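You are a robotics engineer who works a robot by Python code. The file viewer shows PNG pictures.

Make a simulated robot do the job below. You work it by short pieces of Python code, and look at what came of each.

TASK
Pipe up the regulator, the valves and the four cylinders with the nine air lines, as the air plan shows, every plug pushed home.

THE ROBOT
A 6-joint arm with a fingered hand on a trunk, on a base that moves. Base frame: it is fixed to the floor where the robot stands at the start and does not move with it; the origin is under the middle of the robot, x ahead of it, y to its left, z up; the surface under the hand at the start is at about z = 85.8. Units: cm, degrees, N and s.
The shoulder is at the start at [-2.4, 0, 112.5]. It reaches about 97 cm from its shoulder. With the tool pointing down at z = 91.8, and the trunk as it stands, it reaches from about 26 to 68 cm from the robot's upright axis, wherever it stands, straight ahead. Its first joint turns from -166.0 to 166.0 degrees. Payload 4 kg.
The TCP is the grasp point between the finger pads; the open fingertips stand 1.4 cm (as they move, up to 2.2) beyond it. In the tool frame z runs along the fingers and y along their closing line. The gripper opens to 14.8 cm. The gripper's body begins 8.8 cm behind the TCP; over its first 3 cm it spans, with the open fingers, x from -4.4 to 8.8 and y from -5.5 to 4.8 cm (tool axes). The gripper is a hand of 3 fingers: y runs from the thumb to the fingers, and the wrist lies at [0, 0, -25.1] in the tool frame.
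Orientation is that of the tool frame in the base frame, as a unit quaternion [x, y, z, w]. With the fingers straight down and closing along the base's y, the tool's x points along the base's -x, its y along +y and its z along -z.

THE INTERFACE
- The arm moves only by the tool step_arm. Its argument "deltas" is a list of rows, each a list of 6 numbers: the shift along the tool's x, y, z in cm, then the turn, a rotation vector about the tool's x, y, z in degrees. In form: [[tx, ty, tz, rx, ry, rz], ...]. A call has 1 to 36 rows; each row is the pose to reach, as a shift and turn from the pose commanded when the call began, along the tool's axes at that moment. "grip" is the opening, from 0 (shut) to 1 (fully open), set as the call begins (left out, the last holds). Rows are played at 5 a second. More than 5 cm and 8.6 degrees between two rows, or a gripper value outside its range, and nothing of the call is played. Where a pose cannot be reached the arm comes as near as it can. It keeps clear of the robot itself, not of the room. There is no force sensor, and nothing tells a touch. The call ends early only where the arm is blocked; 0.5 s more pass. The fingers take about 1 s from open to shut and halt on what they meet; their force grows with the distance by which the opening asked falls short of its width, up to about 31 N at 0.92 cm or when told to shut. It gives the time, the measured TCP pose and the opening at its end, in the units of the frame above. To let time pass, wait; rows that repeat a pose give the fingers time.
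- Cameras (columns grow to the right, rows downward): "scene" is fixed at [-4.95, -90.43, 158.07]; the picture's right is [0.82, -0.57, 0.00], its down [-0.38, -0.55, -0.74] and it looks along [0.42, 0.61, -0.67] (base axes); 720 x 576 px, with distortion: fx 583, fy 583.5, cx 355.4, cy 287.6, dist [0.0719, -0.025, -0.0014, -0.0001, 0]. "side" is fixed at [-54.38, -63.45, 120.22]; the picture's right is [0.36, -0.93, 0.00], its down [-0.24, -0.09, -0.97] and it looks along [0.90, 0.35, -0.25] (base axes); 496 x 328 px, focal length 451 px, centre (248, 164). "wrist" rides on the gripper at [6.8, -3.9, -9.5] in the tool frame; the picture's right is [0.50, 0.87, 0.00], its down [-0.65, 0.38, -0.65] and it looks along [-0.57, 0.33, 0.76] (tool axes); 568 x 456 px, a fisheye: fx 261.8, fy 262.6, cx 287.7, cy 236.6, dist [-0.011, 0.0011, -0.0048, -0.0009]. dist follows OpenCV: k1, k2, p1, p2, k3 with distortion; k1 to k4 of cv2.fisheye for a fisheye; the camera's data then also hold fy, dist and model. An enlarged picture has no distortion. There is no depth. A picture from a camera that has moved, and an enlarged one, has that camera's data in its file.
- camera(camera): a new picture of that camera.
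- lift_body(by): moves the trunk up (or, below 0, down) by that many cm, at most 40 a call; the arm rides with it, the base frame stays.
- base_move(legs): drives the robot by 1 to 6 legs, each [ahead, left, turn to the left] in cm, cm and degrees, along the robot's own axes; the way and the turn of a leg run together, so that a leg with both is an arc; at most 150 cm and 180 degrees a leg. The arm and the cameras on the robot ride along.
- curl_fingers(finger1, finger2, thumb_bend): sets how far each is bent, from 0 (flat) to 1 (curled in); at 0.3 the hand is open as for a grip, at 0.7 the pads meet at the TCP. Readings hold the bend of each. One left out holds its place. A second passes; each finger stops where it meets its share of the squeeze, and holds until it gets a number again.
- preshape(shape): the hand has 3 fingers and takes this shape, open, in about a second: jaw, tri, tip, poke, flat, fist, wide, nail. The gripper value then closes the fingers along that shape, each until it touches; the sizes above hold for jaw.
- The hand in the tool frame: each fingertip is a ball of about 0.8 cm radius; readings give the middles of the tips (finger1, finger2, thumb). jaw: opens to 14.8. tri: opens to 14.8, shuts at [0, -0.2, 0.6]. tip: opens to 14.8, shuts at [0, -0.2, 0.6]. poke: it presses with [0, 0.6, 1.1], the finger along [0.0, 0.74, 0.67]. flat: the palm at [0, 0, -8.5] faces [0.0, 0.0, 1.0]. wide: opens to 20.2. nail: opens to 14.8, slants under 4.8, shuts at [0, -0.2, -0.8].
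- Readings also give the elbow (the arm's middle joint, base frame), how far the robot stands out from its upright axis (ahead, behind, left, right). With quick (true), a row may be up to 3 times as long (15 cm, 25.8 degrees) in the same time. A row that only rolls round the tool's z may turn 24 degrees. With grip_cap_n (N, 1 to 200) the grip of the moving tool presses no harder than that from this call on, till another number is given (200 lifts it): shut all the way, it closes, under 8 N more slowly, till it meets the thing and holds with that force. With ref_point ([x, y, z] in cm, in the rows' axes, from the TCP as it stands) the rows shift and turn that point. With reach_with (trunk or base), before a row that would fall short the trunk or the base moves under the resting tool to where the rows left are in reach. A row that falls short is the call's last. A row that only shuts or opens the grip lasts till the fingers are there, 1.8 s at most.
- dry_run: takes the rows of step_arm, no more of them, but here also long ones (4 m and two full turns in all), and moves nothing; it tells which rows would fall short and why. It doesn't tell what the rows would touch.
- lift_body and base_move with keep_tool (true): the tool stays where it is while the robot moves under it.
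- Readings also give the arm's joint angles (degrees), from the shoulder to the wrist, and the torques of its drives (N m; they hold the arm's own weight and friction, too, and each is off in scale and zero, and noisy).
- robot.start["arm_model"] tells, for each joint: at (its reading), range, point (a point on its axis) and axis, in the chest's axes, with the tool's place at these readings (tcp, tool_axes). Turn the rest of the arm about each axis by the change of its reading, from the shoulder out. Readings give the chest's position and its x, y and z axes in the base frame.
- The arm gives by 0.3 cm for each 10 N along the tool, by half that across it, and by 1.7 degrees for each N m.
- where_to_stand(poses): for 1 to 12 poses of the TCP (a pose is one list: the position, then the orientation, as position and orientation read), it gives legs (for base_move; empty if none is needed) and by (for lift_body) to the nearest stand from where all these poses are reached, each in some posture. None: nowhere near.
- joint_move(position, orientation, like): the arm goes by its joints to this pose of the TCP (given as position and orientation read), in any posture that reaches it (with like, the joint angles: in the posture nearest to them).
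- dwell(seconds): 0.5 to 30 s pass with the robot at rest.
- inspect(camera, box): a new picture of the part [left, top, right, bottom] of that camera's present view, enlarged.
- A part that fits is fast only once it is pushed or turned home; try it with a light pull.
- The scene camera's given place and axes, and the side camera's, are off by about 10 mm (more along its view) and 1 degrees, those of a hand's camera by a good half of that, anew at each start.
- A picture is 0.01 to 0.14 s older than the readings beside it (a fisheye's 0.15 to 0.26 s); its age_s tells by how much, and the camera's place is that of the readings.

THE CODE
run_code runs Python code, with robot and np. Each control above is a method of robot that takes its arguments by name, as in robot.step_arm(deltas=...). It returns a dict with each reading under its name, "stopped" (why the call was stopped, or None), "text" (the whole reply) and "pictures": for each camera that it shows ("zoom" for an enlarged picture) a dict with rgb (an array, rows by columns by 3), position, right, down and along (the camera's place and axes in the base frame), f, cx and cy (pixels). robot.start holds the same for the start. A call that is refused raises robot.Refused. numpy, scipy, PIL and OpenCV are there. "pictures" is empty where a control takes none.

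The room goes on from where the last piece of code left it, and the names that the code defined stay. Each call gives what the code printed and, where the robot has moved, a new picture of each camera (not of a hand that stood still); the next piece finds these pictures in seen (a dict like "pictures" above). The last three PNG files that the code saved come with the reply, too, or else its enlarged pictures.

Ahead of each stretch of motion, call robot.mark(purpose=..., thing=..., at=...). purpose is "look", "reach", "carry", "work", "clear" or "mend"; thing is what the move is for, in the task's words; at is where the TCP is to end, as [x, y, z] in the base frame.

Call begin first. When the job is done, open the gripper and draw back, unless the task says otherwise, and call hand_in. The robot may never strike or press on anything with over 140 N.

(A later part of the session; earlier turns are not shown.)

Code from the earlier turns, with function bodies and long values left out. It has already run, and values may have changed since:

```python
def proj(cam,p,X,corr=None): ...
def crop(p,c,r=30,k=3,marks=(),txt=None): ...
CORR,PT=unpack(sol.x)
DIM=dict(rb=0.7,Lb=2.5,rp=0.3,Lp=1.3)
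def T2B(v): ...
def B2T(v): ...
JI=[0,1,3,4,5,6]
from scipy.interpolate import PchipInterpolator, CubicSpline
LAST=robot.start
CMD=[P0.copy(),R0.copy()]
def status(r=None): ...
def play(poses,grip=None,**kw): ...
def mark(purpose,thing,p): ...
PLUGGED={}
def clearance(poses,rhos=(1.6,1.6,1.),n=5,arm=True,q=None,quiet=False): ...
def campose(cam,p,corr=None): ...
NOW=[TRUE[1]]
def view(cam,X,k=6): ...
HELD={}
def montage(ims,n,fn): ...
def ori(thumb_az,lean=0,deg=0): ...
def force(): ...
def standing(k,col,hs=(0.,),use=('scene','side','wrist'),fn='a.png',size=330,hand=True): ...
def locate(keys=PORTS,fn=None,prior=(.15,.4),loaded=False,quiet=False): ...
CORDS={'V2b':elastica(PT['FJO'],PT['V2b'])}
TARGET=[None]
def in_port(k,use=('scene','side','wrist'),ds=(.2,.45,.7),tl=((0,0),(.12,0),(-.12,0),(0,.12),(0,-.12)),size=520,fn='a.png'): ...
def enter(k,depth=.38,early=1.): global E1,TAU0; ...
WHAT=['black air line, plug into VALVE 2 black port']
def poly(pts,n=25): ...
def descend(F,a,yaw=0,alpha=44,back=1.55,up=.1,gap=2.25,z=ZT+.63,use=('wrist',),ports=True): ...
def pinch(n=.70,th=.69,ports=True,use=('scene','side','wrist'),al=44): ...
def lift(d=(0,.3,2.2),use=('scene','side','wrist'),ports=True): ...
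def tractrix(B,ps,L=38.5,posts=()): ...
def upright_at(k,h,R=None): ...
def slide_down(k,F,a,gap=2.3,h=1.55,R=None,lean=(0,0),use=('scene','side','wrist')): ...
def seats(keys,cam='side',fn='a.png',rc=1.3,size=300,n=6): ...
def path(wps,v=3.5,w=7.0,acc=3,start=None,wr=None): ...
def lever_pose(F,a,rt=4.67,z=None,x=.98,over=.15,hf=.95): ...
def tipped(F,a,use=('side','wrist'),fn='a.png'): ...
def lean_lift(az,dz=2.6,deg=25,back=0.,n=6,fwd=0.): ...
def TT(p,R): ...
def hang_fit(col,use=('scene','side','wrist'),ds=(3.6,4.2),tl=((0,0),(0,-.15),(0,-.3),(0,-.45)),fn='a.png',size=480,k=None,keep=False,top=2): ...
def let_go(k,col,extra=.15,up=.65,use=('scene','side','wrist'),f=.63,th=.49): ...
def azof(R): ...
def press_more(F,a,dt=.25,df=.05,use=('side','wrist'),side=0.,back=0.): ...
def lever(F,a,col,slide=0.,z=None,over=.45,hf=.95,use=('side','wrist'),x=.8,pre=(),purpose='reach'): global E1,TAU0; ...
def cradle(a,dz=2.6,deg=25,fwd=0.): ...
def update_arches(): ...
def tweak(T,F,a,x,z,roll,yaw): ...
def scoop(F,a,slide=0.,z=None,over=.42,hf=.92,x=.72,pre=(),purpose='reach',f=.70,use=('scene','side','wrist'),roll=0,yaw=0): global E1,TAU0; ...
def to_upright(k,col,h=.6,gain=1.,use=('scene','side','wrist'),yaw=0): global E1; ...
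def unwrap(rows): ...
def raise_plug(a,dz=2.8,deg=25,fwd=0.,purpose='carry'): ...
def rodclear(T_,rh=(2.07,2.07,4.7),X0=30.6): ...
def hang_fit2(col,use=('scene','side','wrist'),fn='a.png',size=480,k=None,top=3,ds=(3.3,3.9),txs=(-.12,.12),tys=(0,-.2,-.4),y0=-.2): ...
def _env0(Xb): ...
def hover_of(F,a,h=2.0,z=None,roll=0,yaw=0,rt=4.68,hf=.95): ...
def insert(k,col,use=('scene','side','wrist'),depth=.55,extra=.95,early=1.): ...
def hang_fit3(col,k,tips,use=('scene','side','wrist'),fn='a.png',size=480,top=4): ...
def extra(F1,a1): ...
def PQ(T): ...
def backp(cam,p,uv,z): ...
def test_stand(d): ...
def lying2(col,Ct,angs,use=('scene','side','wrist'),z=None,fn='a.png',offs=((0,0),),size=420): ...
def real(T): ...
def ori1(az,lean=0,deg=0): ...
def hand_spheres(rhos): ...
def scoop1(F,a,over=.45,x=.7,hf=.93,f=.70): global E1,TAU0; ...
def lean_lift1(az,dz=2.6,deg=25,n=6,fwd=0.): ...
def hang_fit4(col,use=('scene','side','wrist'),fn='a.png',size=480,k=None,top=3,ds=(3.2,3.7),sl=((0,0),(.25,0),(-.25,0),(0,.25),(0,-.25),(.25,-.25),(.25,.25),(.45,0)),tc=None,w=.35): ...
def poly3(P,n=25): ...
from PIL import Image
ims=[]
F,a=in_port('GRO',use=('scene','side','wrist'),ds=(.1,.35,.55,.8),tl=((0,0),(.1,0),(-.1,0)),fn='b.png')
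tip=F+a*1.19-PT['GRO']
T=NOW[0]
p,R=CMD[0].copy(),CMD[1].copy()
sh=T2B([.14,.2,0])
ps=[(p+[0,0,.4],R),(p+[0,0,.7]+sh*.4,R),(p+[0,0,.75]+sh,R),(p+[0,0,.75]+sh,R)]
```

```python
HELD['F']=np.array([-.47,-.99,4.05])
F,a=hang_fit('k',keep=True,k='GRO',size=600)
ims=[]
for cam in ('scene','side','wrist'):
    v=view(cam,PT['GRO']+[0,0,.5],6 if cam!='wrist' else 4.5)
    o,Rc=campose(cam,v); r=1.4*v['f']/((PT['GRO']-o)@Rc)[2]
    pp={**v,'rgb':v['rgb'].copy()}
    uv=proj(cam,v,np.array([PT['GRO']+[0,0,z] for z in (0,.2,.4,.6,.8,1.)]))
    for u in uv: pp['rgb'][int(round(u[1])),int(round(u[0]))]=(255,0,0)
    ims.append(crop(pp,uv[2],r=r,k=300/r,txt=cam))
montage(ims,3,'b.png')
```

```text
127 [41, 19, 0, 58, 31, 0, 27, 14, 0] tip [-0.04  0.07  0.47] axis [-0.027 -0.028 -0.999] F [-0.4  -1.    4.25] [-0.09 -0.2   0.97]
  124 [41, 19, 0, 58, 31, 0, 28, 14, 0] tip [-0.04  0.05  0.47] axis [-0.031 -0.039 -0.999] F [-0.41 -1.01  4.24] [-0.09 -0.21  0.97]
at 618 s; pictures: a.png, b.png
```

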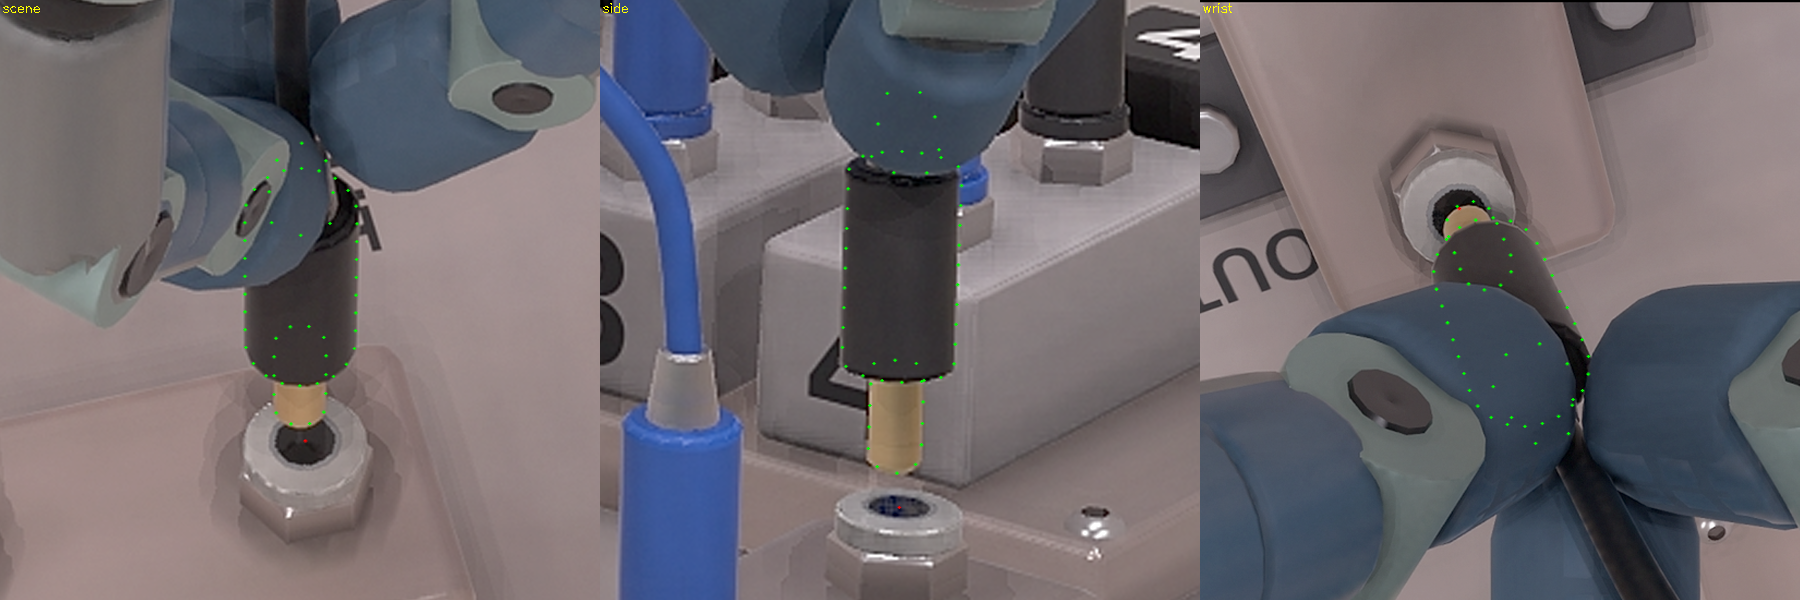

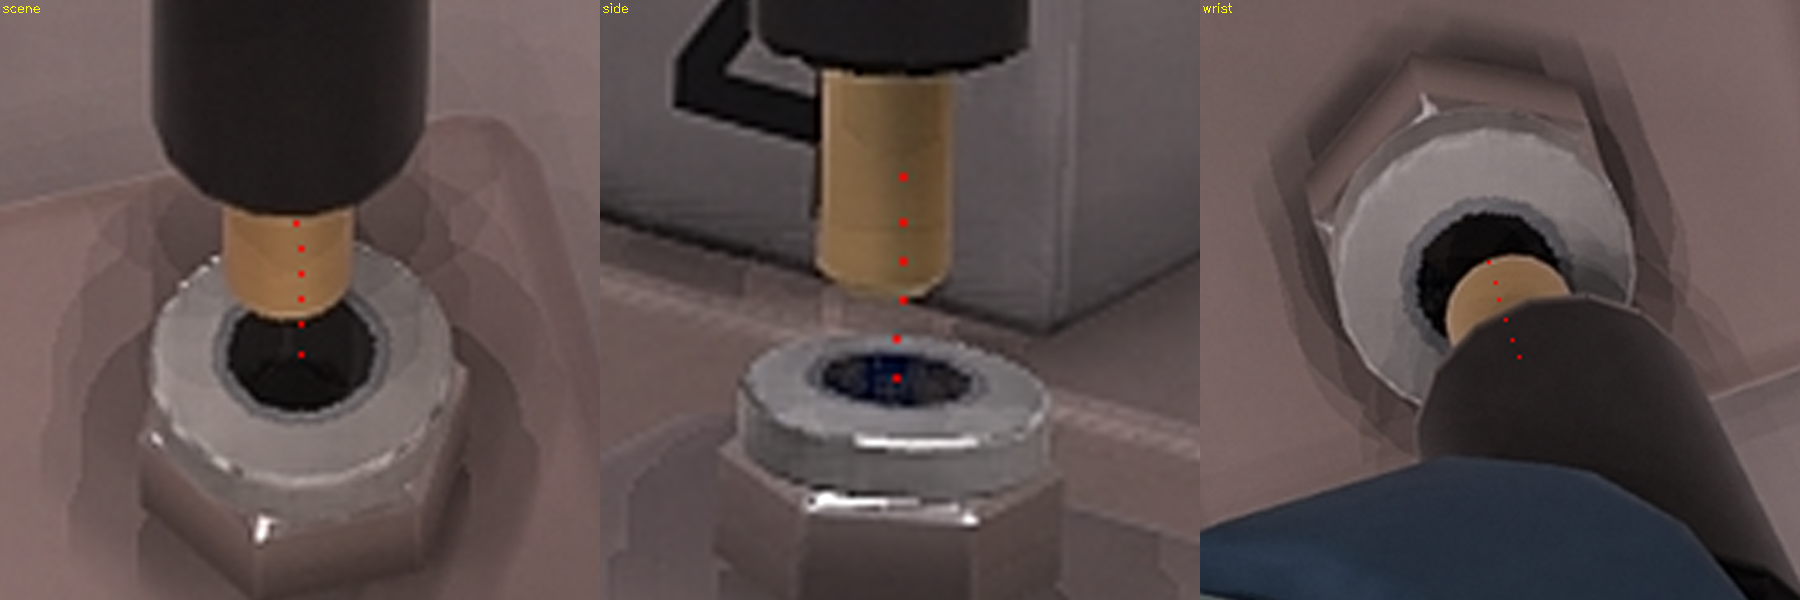

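```python
p,R=CMD[0].copy(),CMD[1].copy()
sh=T2B([.06,-.02,0])
ps=[(p+[0,0,-.2]+sh*.7,R),(p+[0,0,-.42]+sh,R),(p+[0,0,-.42]+sh,R)]
mark('work',WHAT[0],ps[-1][0]); play(ps); status(); locate(prior=(.1,.25),quiet=True)
def mouth(k,fn='b.png'):
    ims=[]
    for cam in ('scene','side','wrist'):
        v=view(cam,PT[k]+[0,0,.5],6 if cam!='wrist' else 4.5)
        o,Rc=campose(cam,v); r=1.4*v['f']/((PT[k]-o)@Rc)[2]
        pp={**v,'rgb':v['rgb'].copy()}
        uv=proj(cam,v,np.array([PT[k]+[0,0,z] for z in (0,.2,.4,.6,.8,1.)]))
        for u in uv: pp['rgb'][int(round(u[1])),int(round(u[0]))]=(255,0,0)
        ims.append(crop(pp,uv[2],r=r,k=300/r,txt=cam))
    montage(ims,3,fn)
F,a=hang_fit('k',keep=True,k='GRO',size=500); mouth('GRO')
```

```text
t 618.4 stopped None TCP(table) [ 38.97 -39.56  96.5 ] err [0.08 0.09 0.03] [ 0.42 -0.04  0.04] gap 0.16 bend [0.69, 0.69, 0.69]
   tips [[0.66, 0.36, 0.72], [-0.65, 0.5, 0.6], [0.01, -1.05, 0.58]] q [54.0, 17.5, 0.0, 119.4, 23.8, 44.4, -95.8] tau [0.51, -15.19, -0.36, -3.96, 0.15, 0.01, 0.01]
  159 [42, 20, 0, 57, 31, 0, 27, 15, 0] tip [ 0.03  0.07 -0.06] axis [-0.042 -0.047 -0.998] F [-0.46 -0.99  4.26] [-0.09 -0.23  0.97]
  158 [42, 19, 0, 57, 31, 0, 27, 14, 0] tip [ 0.03  0.07 -0.07] axis [-0.037 -0.046 -0.998] F [-0.47 -0.99  4.26] [-0.09 -0.22  0.97]
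at 618 s; pictures: scene, wrist, side, a.png, b.png
```

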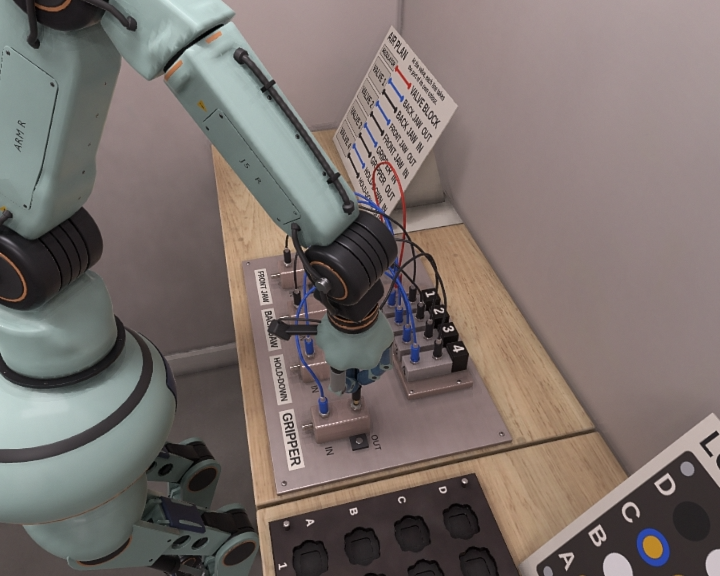

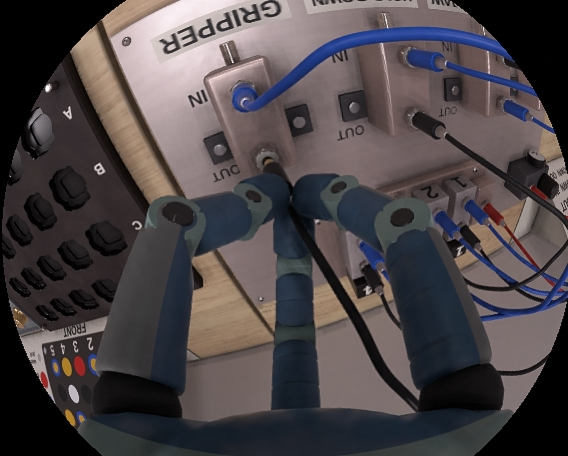

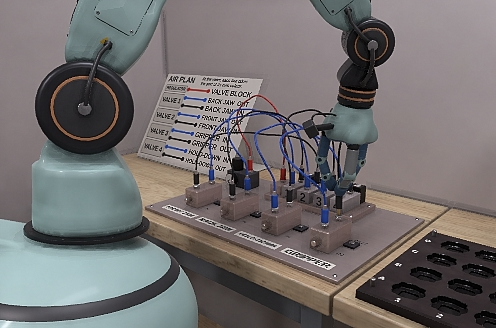

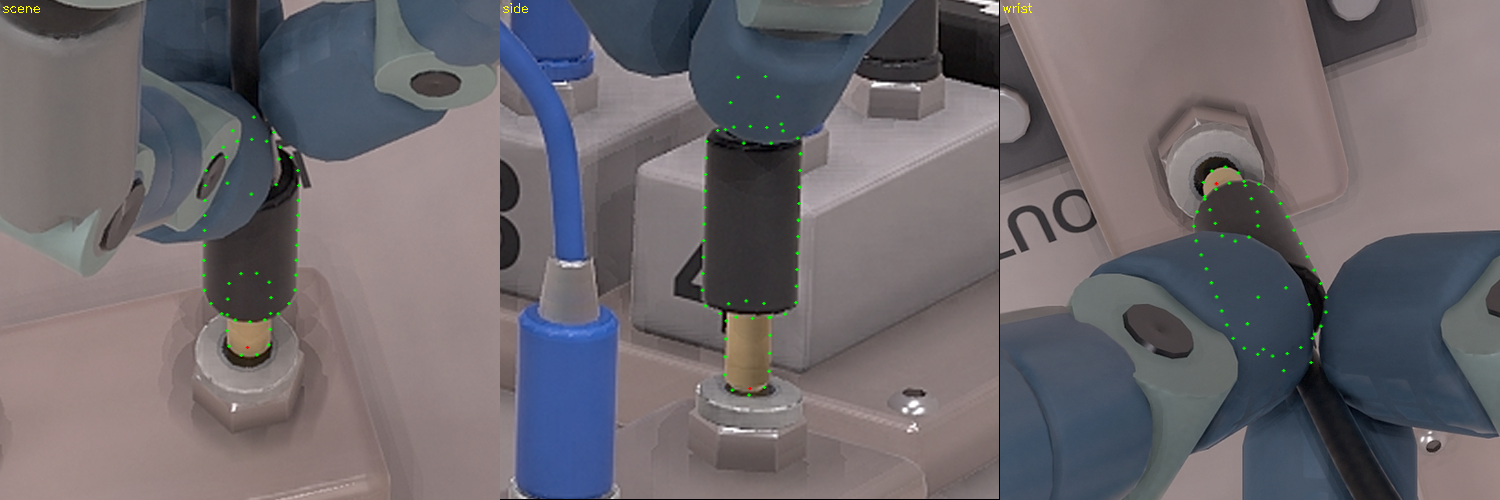

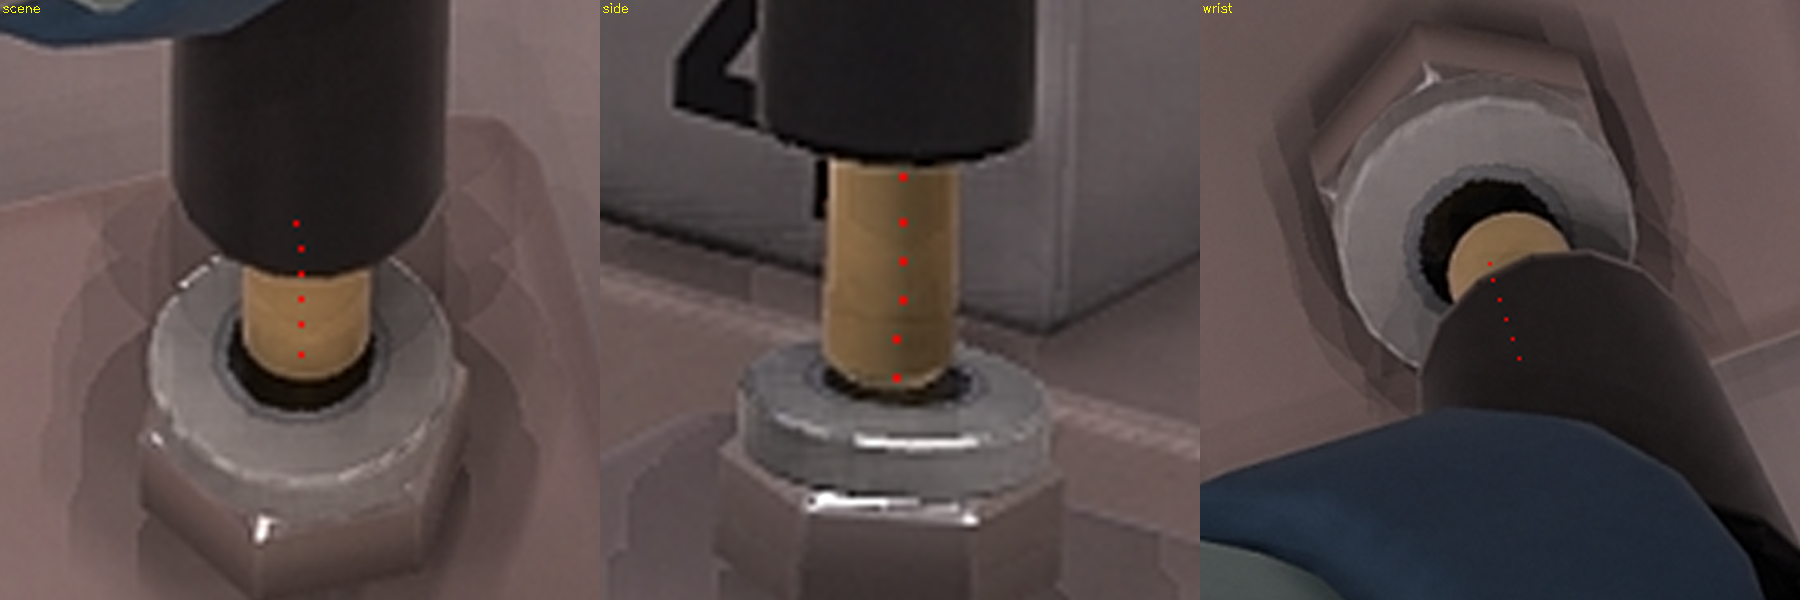

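```python
p,R=CMD[0].copy(),CMD[1].copy()
sh=T2B([-.04,-.08,0]); TAU0=np.array(LAST['joint torques'])[JI]
ps=[(p+[0,0,-.2]+sh*.8,R),(p+[0,0,-.45]+sh,R),(p+[0,0,-.7]+sh*1.2,R),(p+[0,0,-.7]+sh*1.2,R)]
mark('work',WHAT[0],ps[-1][0]); play(ps); status(); print(force()); TARGET[0]=None; locate(prior=(.1,.25),quiet=True)
F,a=in_port('GRO',use=('scene','side','wrist'),ds=(.1,.35,.55,.8),tl=((0,0),(.1,0),(-.1,0)),fn='b.png')
T=NOW[0]; print('F in tool',((F-T[0])@T[1]).round(2))
```

```text
t 619.7 stopped None TCP(table) [ 38.76 -39.86  95.82] err [-0.08 -0.11  0.05] [ 0.29 -0.12 -0.13] gap 0.08 bend [0.7, 0.7, 0.69]
   tips [[0.73, 0.36, 0.54], [-0.65, 0.5, 0.6], [0.01, -0.95, 0.59]] q [54.1, 18.2, 0.0, 119.9, 24.3, 43.2, -96.6] tau [0.33, -13.28, -0.31, -2.6, 0.09, -0.05, -0.05]
[-0.1 -0.5  5. ]
  74 [34, 0, 0, 54, 8, 0, 24, 0, 0] tip-port [ 0.13  0.03 -0.51] axis [ 0.08  -0.001 -0.997]
  72 [34, 0, 0, 53, 8, 0, 22, 0, 0] tip-port [ 0.13  0.03 -0.49] axis [ 0.079 -0.001 -0.997]
  71 [35, 0, 0, 52, 9, 0, 22, 0, 0] tip-port [ 0.02  0.03 -0.5 ] axis [ 0.004 -0.003 -1.   ]
F in tool [-0.43 -0.82  4.04]
at 620 s; pictures: scene, wrist, side, b.png
```

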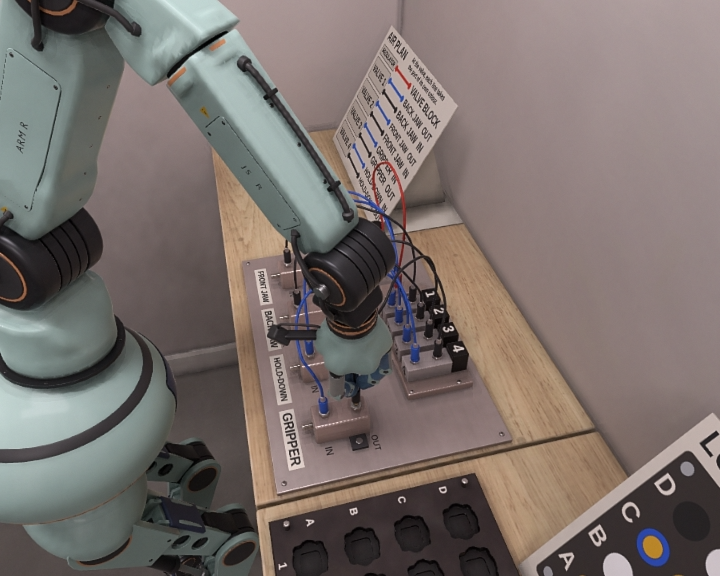

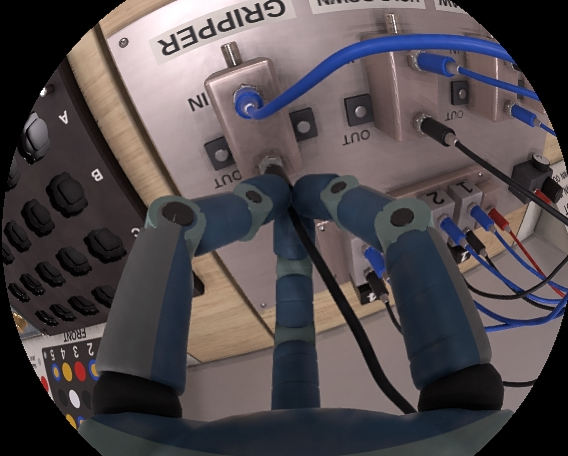

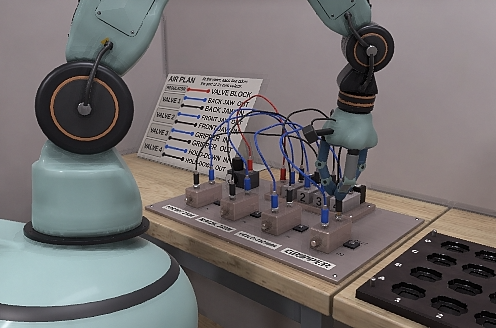

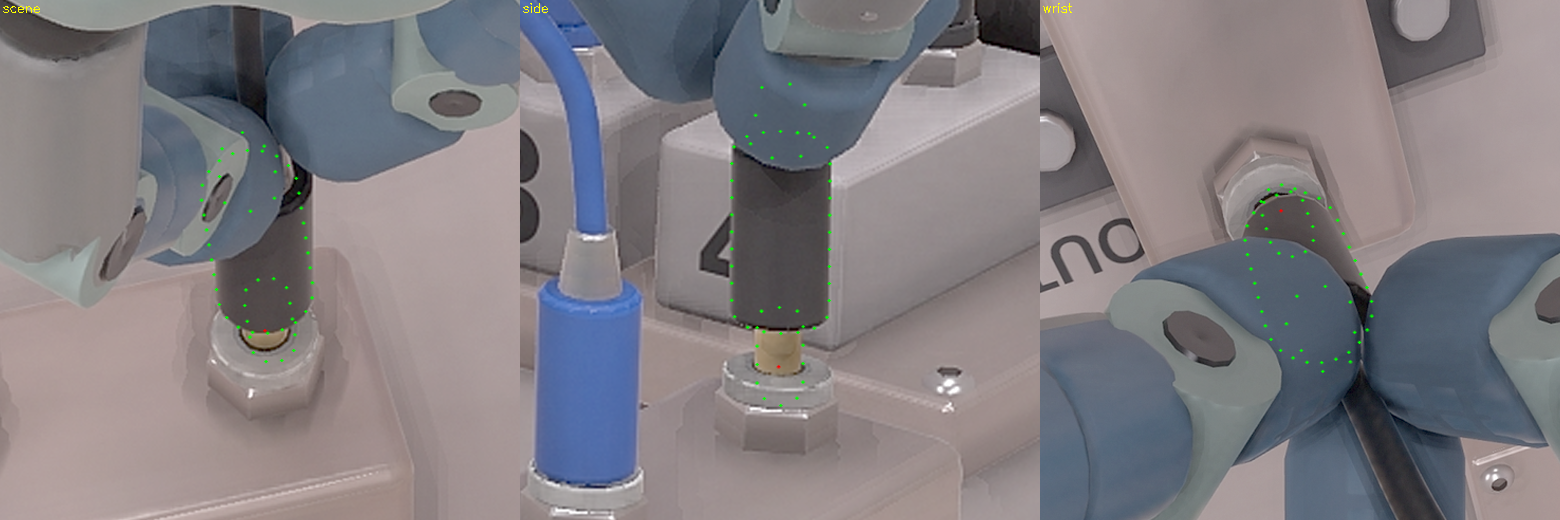

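```python
p0,R=CMD[0].copy(),CMD[1].copy(); hf=.69; tot=hf+.95; n=5; sh=T2B([.06,.08,0])
ps=[(p0-[0,0,tot*(i+1)/n]+sh*min(1,(i+1)/2),R) for i in range(n)]; mark('work',WHAT[0],ps[-1][0])
play(ps+ps[-1:]*2,grip=0,grip_cap_n=200); status(); print('push',force()); locate(loaded=True,quiet=True); F,a=standing('GRO','k',(0.,.3,.6),('scene','side','wrist'),size=500)
```

```text
t 621.5 stopped None TCP(table) [ 38.93 -39.95  94.83] err [ 0.02 -0.29  0.7 ] [ 0.12 -0.33  0.  ] gap 0.16 bend [0.7, 0.7, 0.68]
   tips [[0.6, 0.29, 0.6], [-0.63, 0.47, 0.66], [-0.03, -0.97, 0.52]] q [53.9, 19.5, 0.0, 120.1, 25.0, 41.6, -97.3] tau [-0.14, -6.54, -0.57, 1.01, 0.0, -0.15, -0.04]
push [-0.7 -2.5 21. ]
GRO face - port [ 0.03 -0.01  0.03] axis [ 0.074  0.005 -0.997] [24, 0, 0, 49, 0, 0, 12, 0, 0] score 47
at 622 s; pictures: scene, wrist, side, a.png
```

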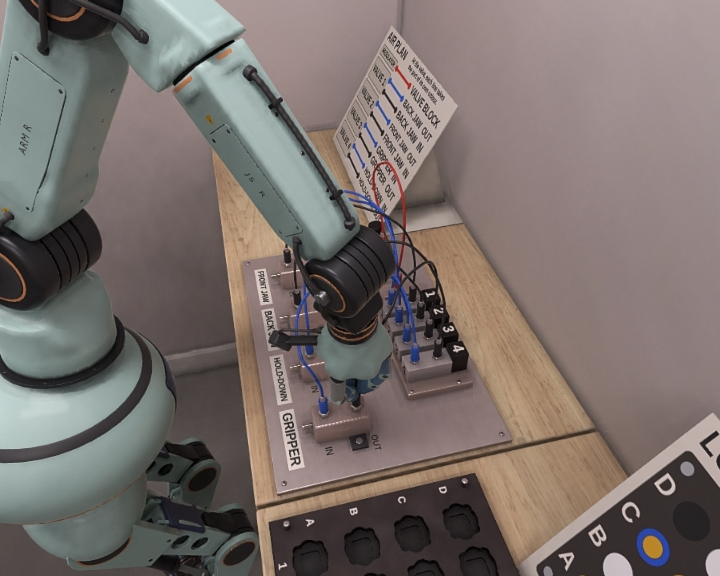

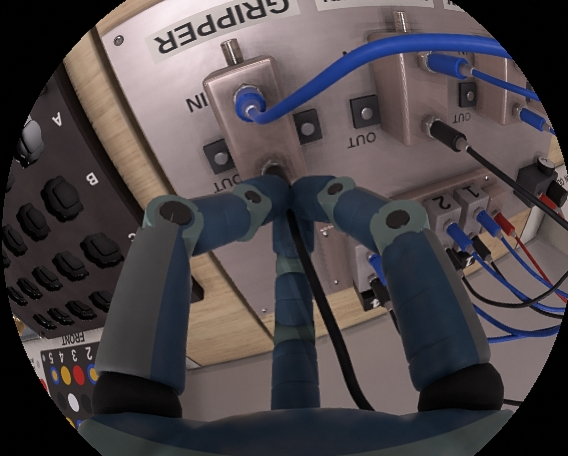

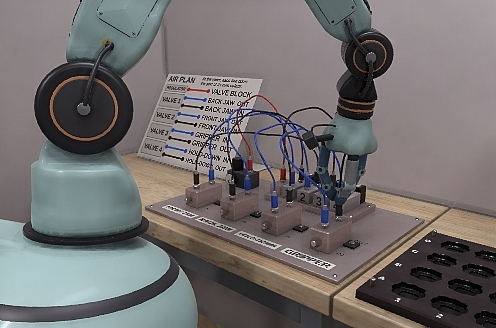

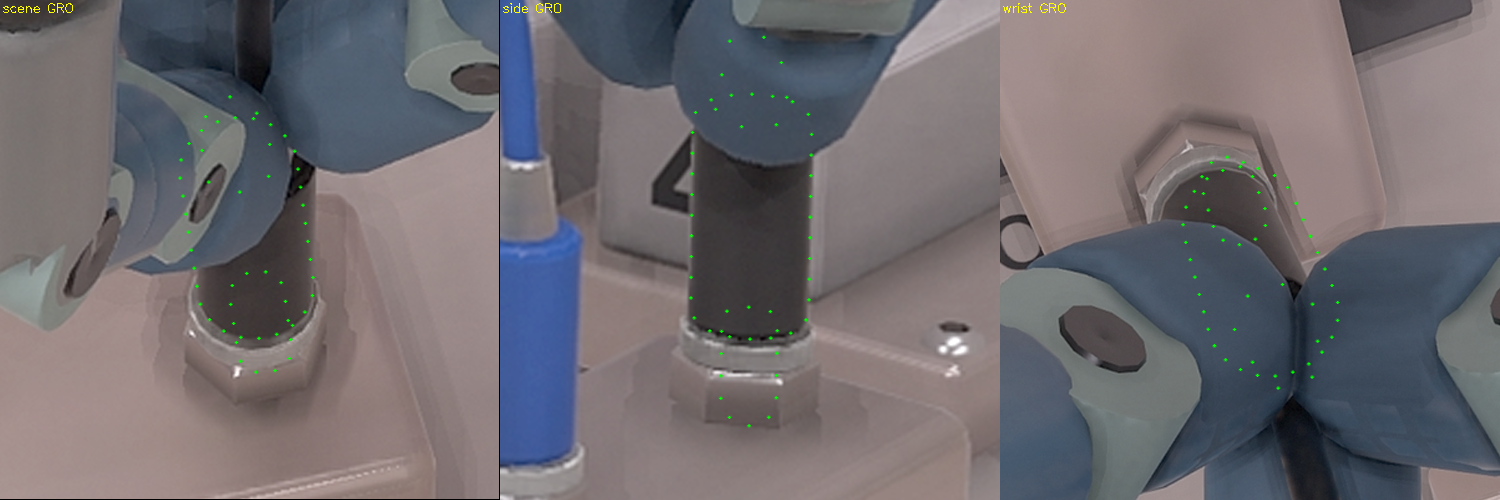

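```python
p,R=CMD[0].copy(),CMD[1].copy()
print(B2T(p).round(2), 'tool y in table', B2T(R[:,1]).round(2),'tool z',B2T(R[:,2]).round(2))
for rh in ((1.6,1.6,1.6),(1.8,1.8,4.),(3,3,3),(5,5,5),(8.2,8.2,8.2)):
    print(rh); clearance([(p+[0,0,.8],R)],rh)
for k in CORDS: print(k, B2T(np.array(CORDS[k])).round(1)[::max(1,len(CORDS[k])//6)].tolist())
```

```text
[ 38.91 -39.67  94.13] tool y in table [0.7  0.69 0.16] tool z [ 0.05  0.17 -0.98]
(1.6, 1.6, 1.6)
1 rows; clear: [(2.24, 'plugGRI', 'f2_2', 0), (2.39, 'portGRO', 'f2_0', 0), (2.44, 'cordV3b', 'f2_3', 0), (3.19, 'GR', 'f2_0', 0), (3.46, 'portGRI', 'f2_0', 0)]
   ik err 0.00 qmin [ 54.  19.   0. 120.  24.  42. -97.] qmax [ 54.  19.   0. 120.  24.  42. -97.] max step 0 end [ 54.  19.   0. 120.  24.  42. -97.]
(1.8, 1.8, 4.0)
1 rows; clear: [(1.69, 'plugGRI', 'f2_0', 0), (2.09, 'cordV3b', 'f2_0', 0), (2.77, 'portGRO', 'f1_0', 0), (2.8, 'portGRI', 'f2_0', 0), (2.85, 'GR', 'f2_0', 0)]
   ik err 0.00 qmin [ 54.  19.   0. 120.  24.  42. -97.] qmax [ 54.  19.   0. 120.  24.  42. -97.] max step 0 end [ 54.  19.   0. 120.  24.  42. -97.]
(3, 3, 3)
1 rows; clear: [(1.75, 'plugGRI', 'f2_0', 0), (2.08, 'cordV3b', 'f2_1', 0), (2.69, 'portGRO', 'f2_0', 0), (2.95, 'portGRI', 'f2_0', 0), (2.97, 'GR', 'f2_0', 0)]
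   ik err 0.00 qmin [ 54.  19.   0. 120.  24.  42. -97.] qmax [ 54.  19.   0. 120.  24.  42. -97.] max step 0 end [ 54.  19.   0. 120.  24.  42. -97.]
(5, 5, 5)
1 rows; clear: [(1.94, 'plugGRI', 'f2_0', 0), (2.37, 'cordV3b', 'f2_0', 0), (2.85, 'GR', 'f2_0', 0), (2.87, 'portGRI', 'f2_0', 0), (3.87, 'portGRO', 'f2_0', 0)]
   ik err 0.00 qmin [ 54.  19.   0. 120.  24.  42. -97.] qmax [ 54.  19.   0. 120.  24.  42. -97.] max step 0 end [ 54.  19.   0. 120.  24.  42. -97.]
(8.2, 8.2, 8.2)
1 rows; clear: [(2.71, 'plugHDO', 'f0_0', 0), (2.87, 'cordV4k', 'f0_0', 0), (2.99, 'plugHDI', 'f0_0', 0), (3.13, 'cordV4b', 'f0_0', 0), (3.7, 'GR', 'f2_0', 0)]
   ik err 0.00 qmin [ 54.  19.   0. 120.  24.  42. -97.] qmax [ 54.  19.   0. 120.  24.  42. -97.] max step 0 end [ 54.  19.   0. 120.  24.  42. -97.]
V2b [[38.8, -6.4, 94.0], [39.8, -5.8, 100.3], [43.2, -8.4, 104.7], [47.2, -13.4, 105.9], [49.4, -19.1, 104.6], [49.5, -23.8, 100.3], [49.5, -25.5, 94.1]]
V2k [[34.2, -6.4, 94.0], [37.1, -6.3, 99.6], [42.4, -8.6, 101.7], [45.1, -14.3, 101.9], [47.0, -20.4, 101.9], [50.6, -25.1, 99.8], [53.1, -25.5, 94.1]]
V1b [[38.8, -17.6, 94.0], [38.3, -14.5, 99.5], [39.4, -11.5, 104.9], [45.1, -11.5, 107.0], [49.3, -15.9, 105.3], [50.2, -19.9, 100.3], [49.5, -21.4, 94.1]]
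V1k [[34.2, -17.6, 94.0], [35.2, -15.5, 99.8], [39.2, -13.6, 104.3], [44.8, -15.0, 106.9], [50.1, -18.0, 105.4], [53.1, -20.0, 100.3], [53.1, -21.4, 94.2]]
VB [[51.9, -6.5, 94.0], [51.4, -4.0, 99.7], [51.4, -3.6, 105.8], [52.5, -8.6, 109.1], [53.1, -13.9, 105.9], [52.7, -16.4, 100.0], [51.9, -17.0, 93.6]]
V3b [[34.2, -39.9, 94.0], [32.3, -37.0, 99.2], [32.8, -31.5, 102.3], [37.7, -28.2, 104.3], [44.1, -27.4, 104.5], [48.3, -28.9, 100.2], [49.5, -29.7, 94.1]]
V4b [[34.2, -28.7, 94.0], [34.6, -25.5, 99.4], [37.2, -21.2, 103.2], [43.2, -21.9, 104.5], [47.5, -26.2, 103.3], [48.9, -31.5, 99.9], [49.5, -33.9, 94.1]]
V4k [[38.8, -28.7, 94.0], [40.4, -27.2, 99.9], [43.9, -24.6, 104.6], [50.0, -24.6, 106.3], [54.8, -27.6, 104.6], [54.9, -31.9, 99.9], [53.1, -33.9, 94.1]]
at 622 s; pictures: none, as the robot has not moved
```

```python
F,a=let_go('GRO','k',extra=0,up=.75,use=('scene','side','wrist'),f=.63,th=.52); status()
```

```text
[[1.78, 1.04, 0.64], [-1.77, 1.08, 0.54], [0.0, -4.1, 0.63]]
GRO face - port [-0.02 -0.09  0.06] axis [-0.002 -0.009 -1.   ] [61, 0, 1, 34, 0, 5, 62, 0, 2] score 73
t 623.1 stopped None TCP(table) [ 38.93 -39.74  94.78] err [ 0.02 -0.07 -0.1 ] [ 0.3  -0.02  0.04] gap 3.9 bend [0.63, 0.63, 0.52]
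   tips [[1.78, 1.04, 0.64], [-1.77, 1.08, 0.54], [0.0, -4.1, 0.63]] q [53.7, 19.3, 0.0, 120.2, 25.0, 41.8, -97.1] tau [0.89, -15.16, -0.09, -3.57, 0.13, 0.13, -0.03]
at 623 s; pictures: scene, wrist, side, a.png
```

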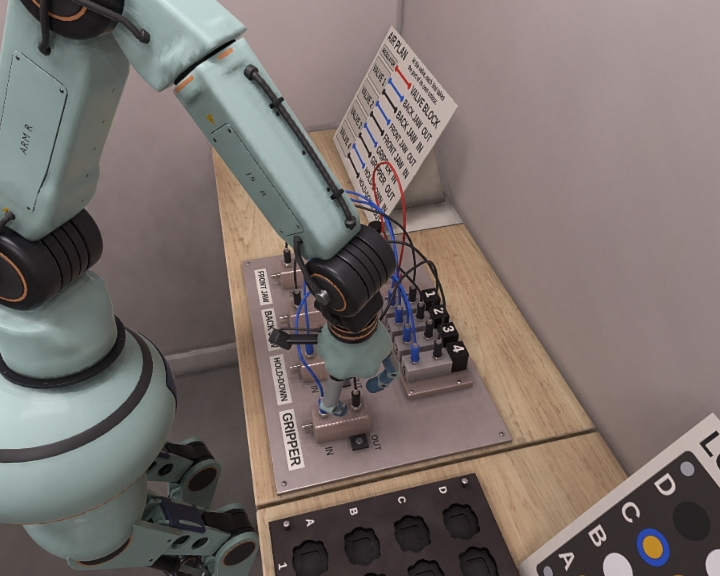

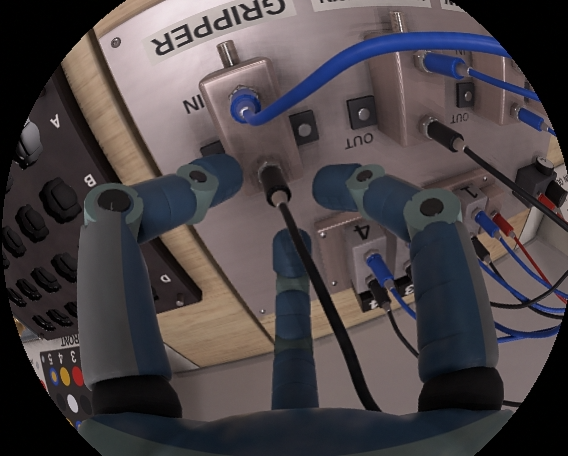

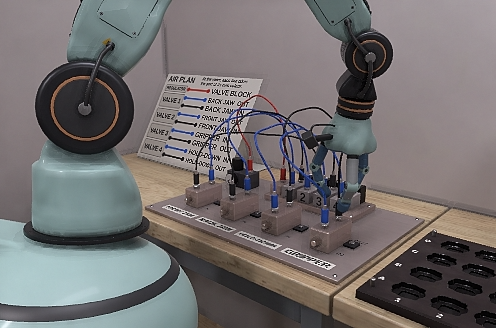

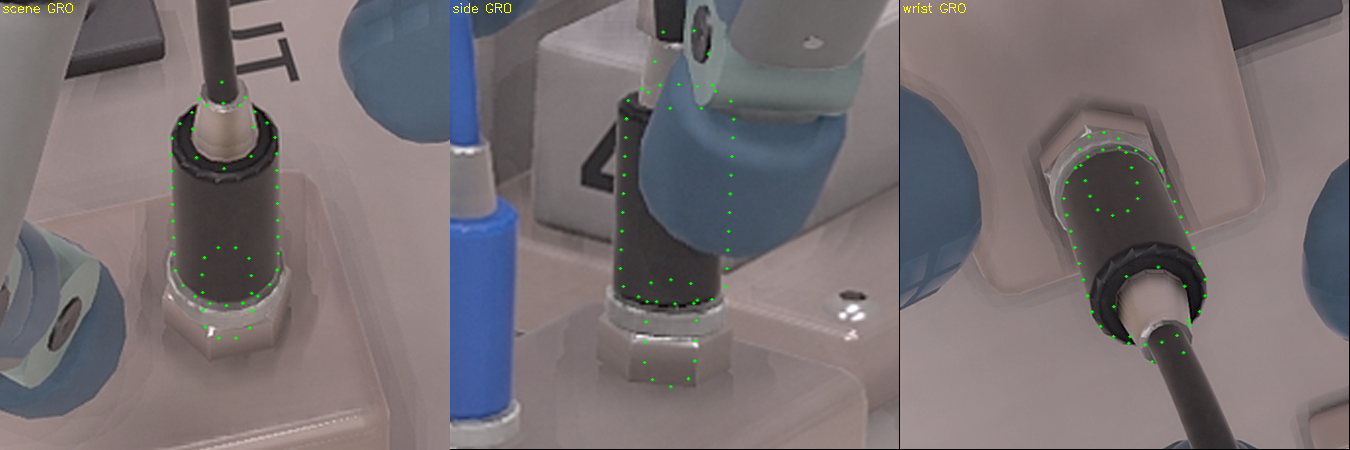

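```python
keys=list(PLUGGED)
print(keys)
seats(keys,'side',fn='a.png',size=300,n=6)
seats(keys,'scene',fn='b.png',size=300,n=6)
```

```text
['FJO', 'V2b', 'FJI', 'V2k', 'BJO', 'V1b', 'BJI', 'V1k', 'REG', 'VB', 'GRI', 'V3b', 'HDI', 'V4b', 'V3k', 'V4k', 'HDO', 'GRO']
at 623 s; pictures: a.png, b.png
```

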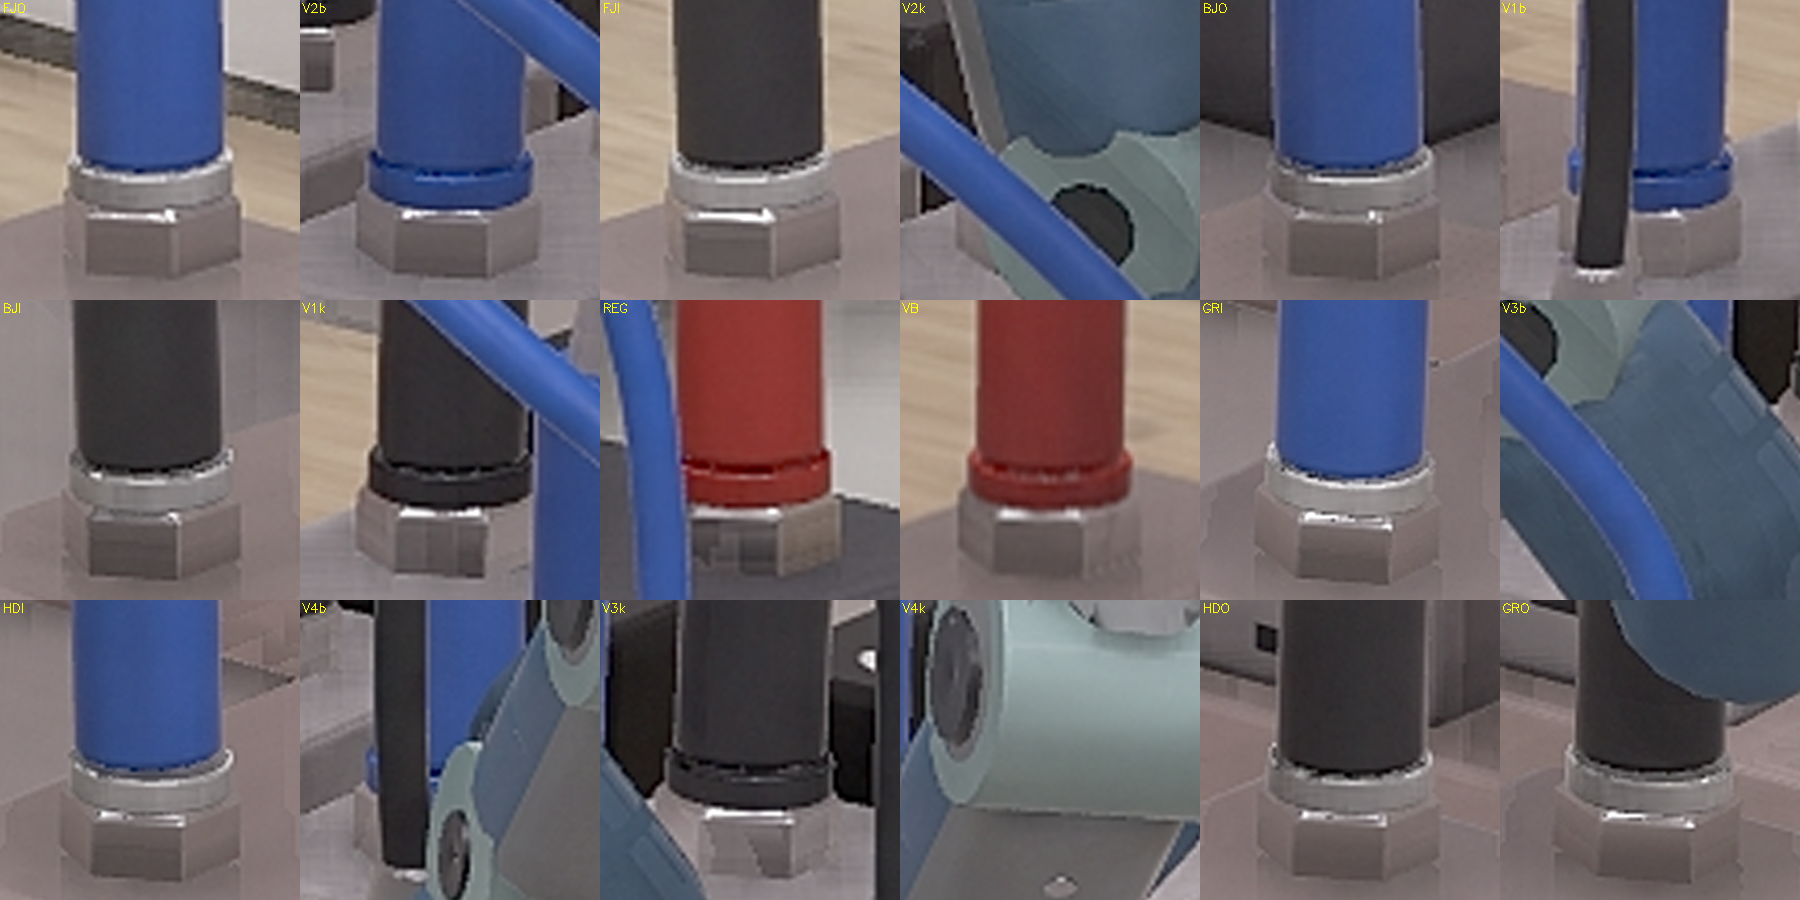

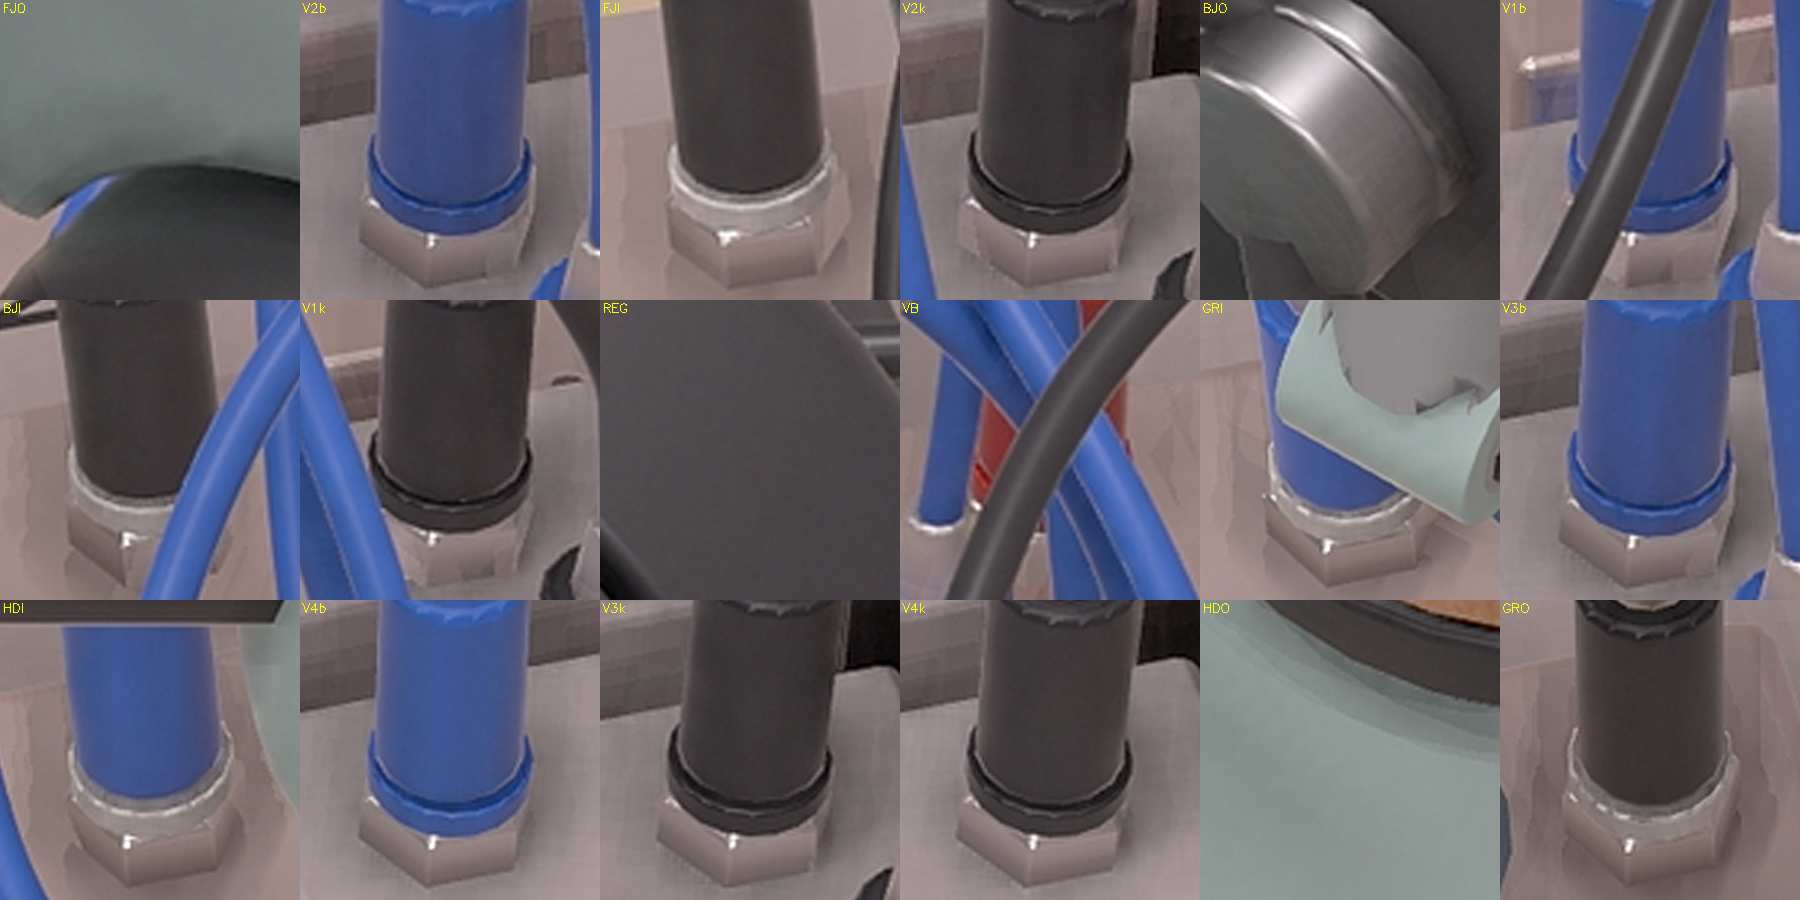

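```python
g=np.array([(38.83,-39.9,94.1),(39.2,-39.3,99),(41.5,-36.5,103),(46,-32,105),(51,-29.5,102),(53.1,-29.7,94.1)])
tt=np.r_[0,np.cumsum(np.linalg.norm(np.diff(g,axis=0),axis=1))]
CORDS['V3k']=T2B(PchipInterpolator(tt,g)(np.linspace(0,tt[-1],len(CORDS['V4k']))))
R=CMD[1].copy()
wps=[(T2B([38.5,-40.5,97.0]),R),(T2B([37.0,-43.5,102.0]),R),(T2B([34.5,-48.,109.]),R),TT((31.,-51.,115.),ori(225,260,8))]
ps=path(wps,v=3.2,w=6,acc=2.5)
for rh in ((2.1,2.1,4.1),(4,4,5),(6,6,6.5),(8.2,8.2,8.2)):
    print(rh); clearance(ps,rh,n=6)
print([B2T(x[0]).round(1).tolist() for x in ps])
ims=[]
for cam in ('scene','side'):
    v=view(cam,T2B([43,-32,100]),3.2)
    pp=v['rgb'].copy()
    for u in proj(cam,v,CORDS['V3k']):
        x,y=int(round(u[0])),int(round(u[1]))
        if 1<=x<pp.shape[1]-1 and 1<=y<pp.shape[0]-1: pp[y-1:y+1,x-1:x+1]=(0,255,0)
    ims.append(np.array(Image.fromarray(pp).resize((800,800))))
Image.fromarray(np.hstack(ims)).save('a.png')
```

```text
(2.1, 2.1, 4.1)
11 rows; clear: [(0.67, 'cordV3k', 'f0_0', 1), (1.0, 'plugGRO', 'f1_0', 0), (1.9, 'plugGRI', 'f2_0', 0), (2.19, 'cordV3b', 'f2_0', 0), (3.22, 'portGRI', 'f2_0', 0), (3.29, 'portGRO', 'f1_0', 0)]
   ik err 0.00 qmin [  54.    7.    0.  103.   14.   42. -103.] qmax [ 74.  19.   0. 120.  24.  75. -96.] max step 4.0 end [  74.    7.    0.  103.   14.   75. -103.]
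(4, 4, 5)
11 rows; clear: [(1.77, 'cordV3k', 'f0_0', 2), (2.15, 'plugGRI', 'f2_0', 0), (2.48, 'cordV3b', 'f2_0', 0), (2.87, 'plugGRO', 'f1_0', 0), (3.3, 'portGRI', 'f2_0', 0), (3.35, 'GR', 'f2_0', 0)]
   ik err 0.00 qmin [  54.    7.    0.  103.   14.   42. -103.] qmax [ 74.  19.   0. 120.  24.  75. -96.] max step 4.0 end [  74.    7.    0.  103.   14.   75. -103.]
(6, 6, 6.5)
11 rows; clear: [(2.42, 'cordV3k', 'palm', 0), (2.96, 'plugGRI', 'f2_0', 0), (3.14, 'cordV3b', 'f0_1', 2), (3.59, 'GR', 'f2_0', 0), (3.77, 'portGRI', 'f2_0', 0), (4.55, 'plugHDO', 'f0_0', 0)]
   ik err 0.00 qmin [  54.    7.    0.  103.   14.   42. -103.] qmax [ 74.  19.   0. 120.  24.  75. -96.] max step 4.0 end [  74.    7.    0.  103.   14.   75. -103.]
(8.2, 8.2, 8.2)
11 rows; clear: [(2.42, 'cordV3k', 'palm', 0), (2.52, 'cordV3b', 'f0_0', 3), (3.06, 'plugHDO', 'f0_0', 0), (3.11, 'cordV4k', 'f0_0', 0), (3.22, 'plugHDI', 'f0_0', 0), (3.26, 'cordV4b', 'f0_0', 0)]
   ik err 0.00 qmin [  54.    7.    0.  103.   14.   42. -103.] qmax [ 74.  19.   0. 120.  24.  75. -96.] max step 4.0 end [  74.    7.    0.  103.   14.   75. -103.]
[[38.8, -39.8, 95.4], [38.5, -40.5, 96.9], [37.9, -41.7, 99.2], [37.1, -43.3, 101.6], [36.4, -44.8, 104.0], [35.5, -46.4, 106.4], [34.6, -47.9, 108.8], [33.4, -49.2, 111.2], [32.1, -50.2, 113.3], [31.3, -50.8, 114.6], [31.0, -51.0, 115.0]]
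at 623 s; pictures: a.png
```

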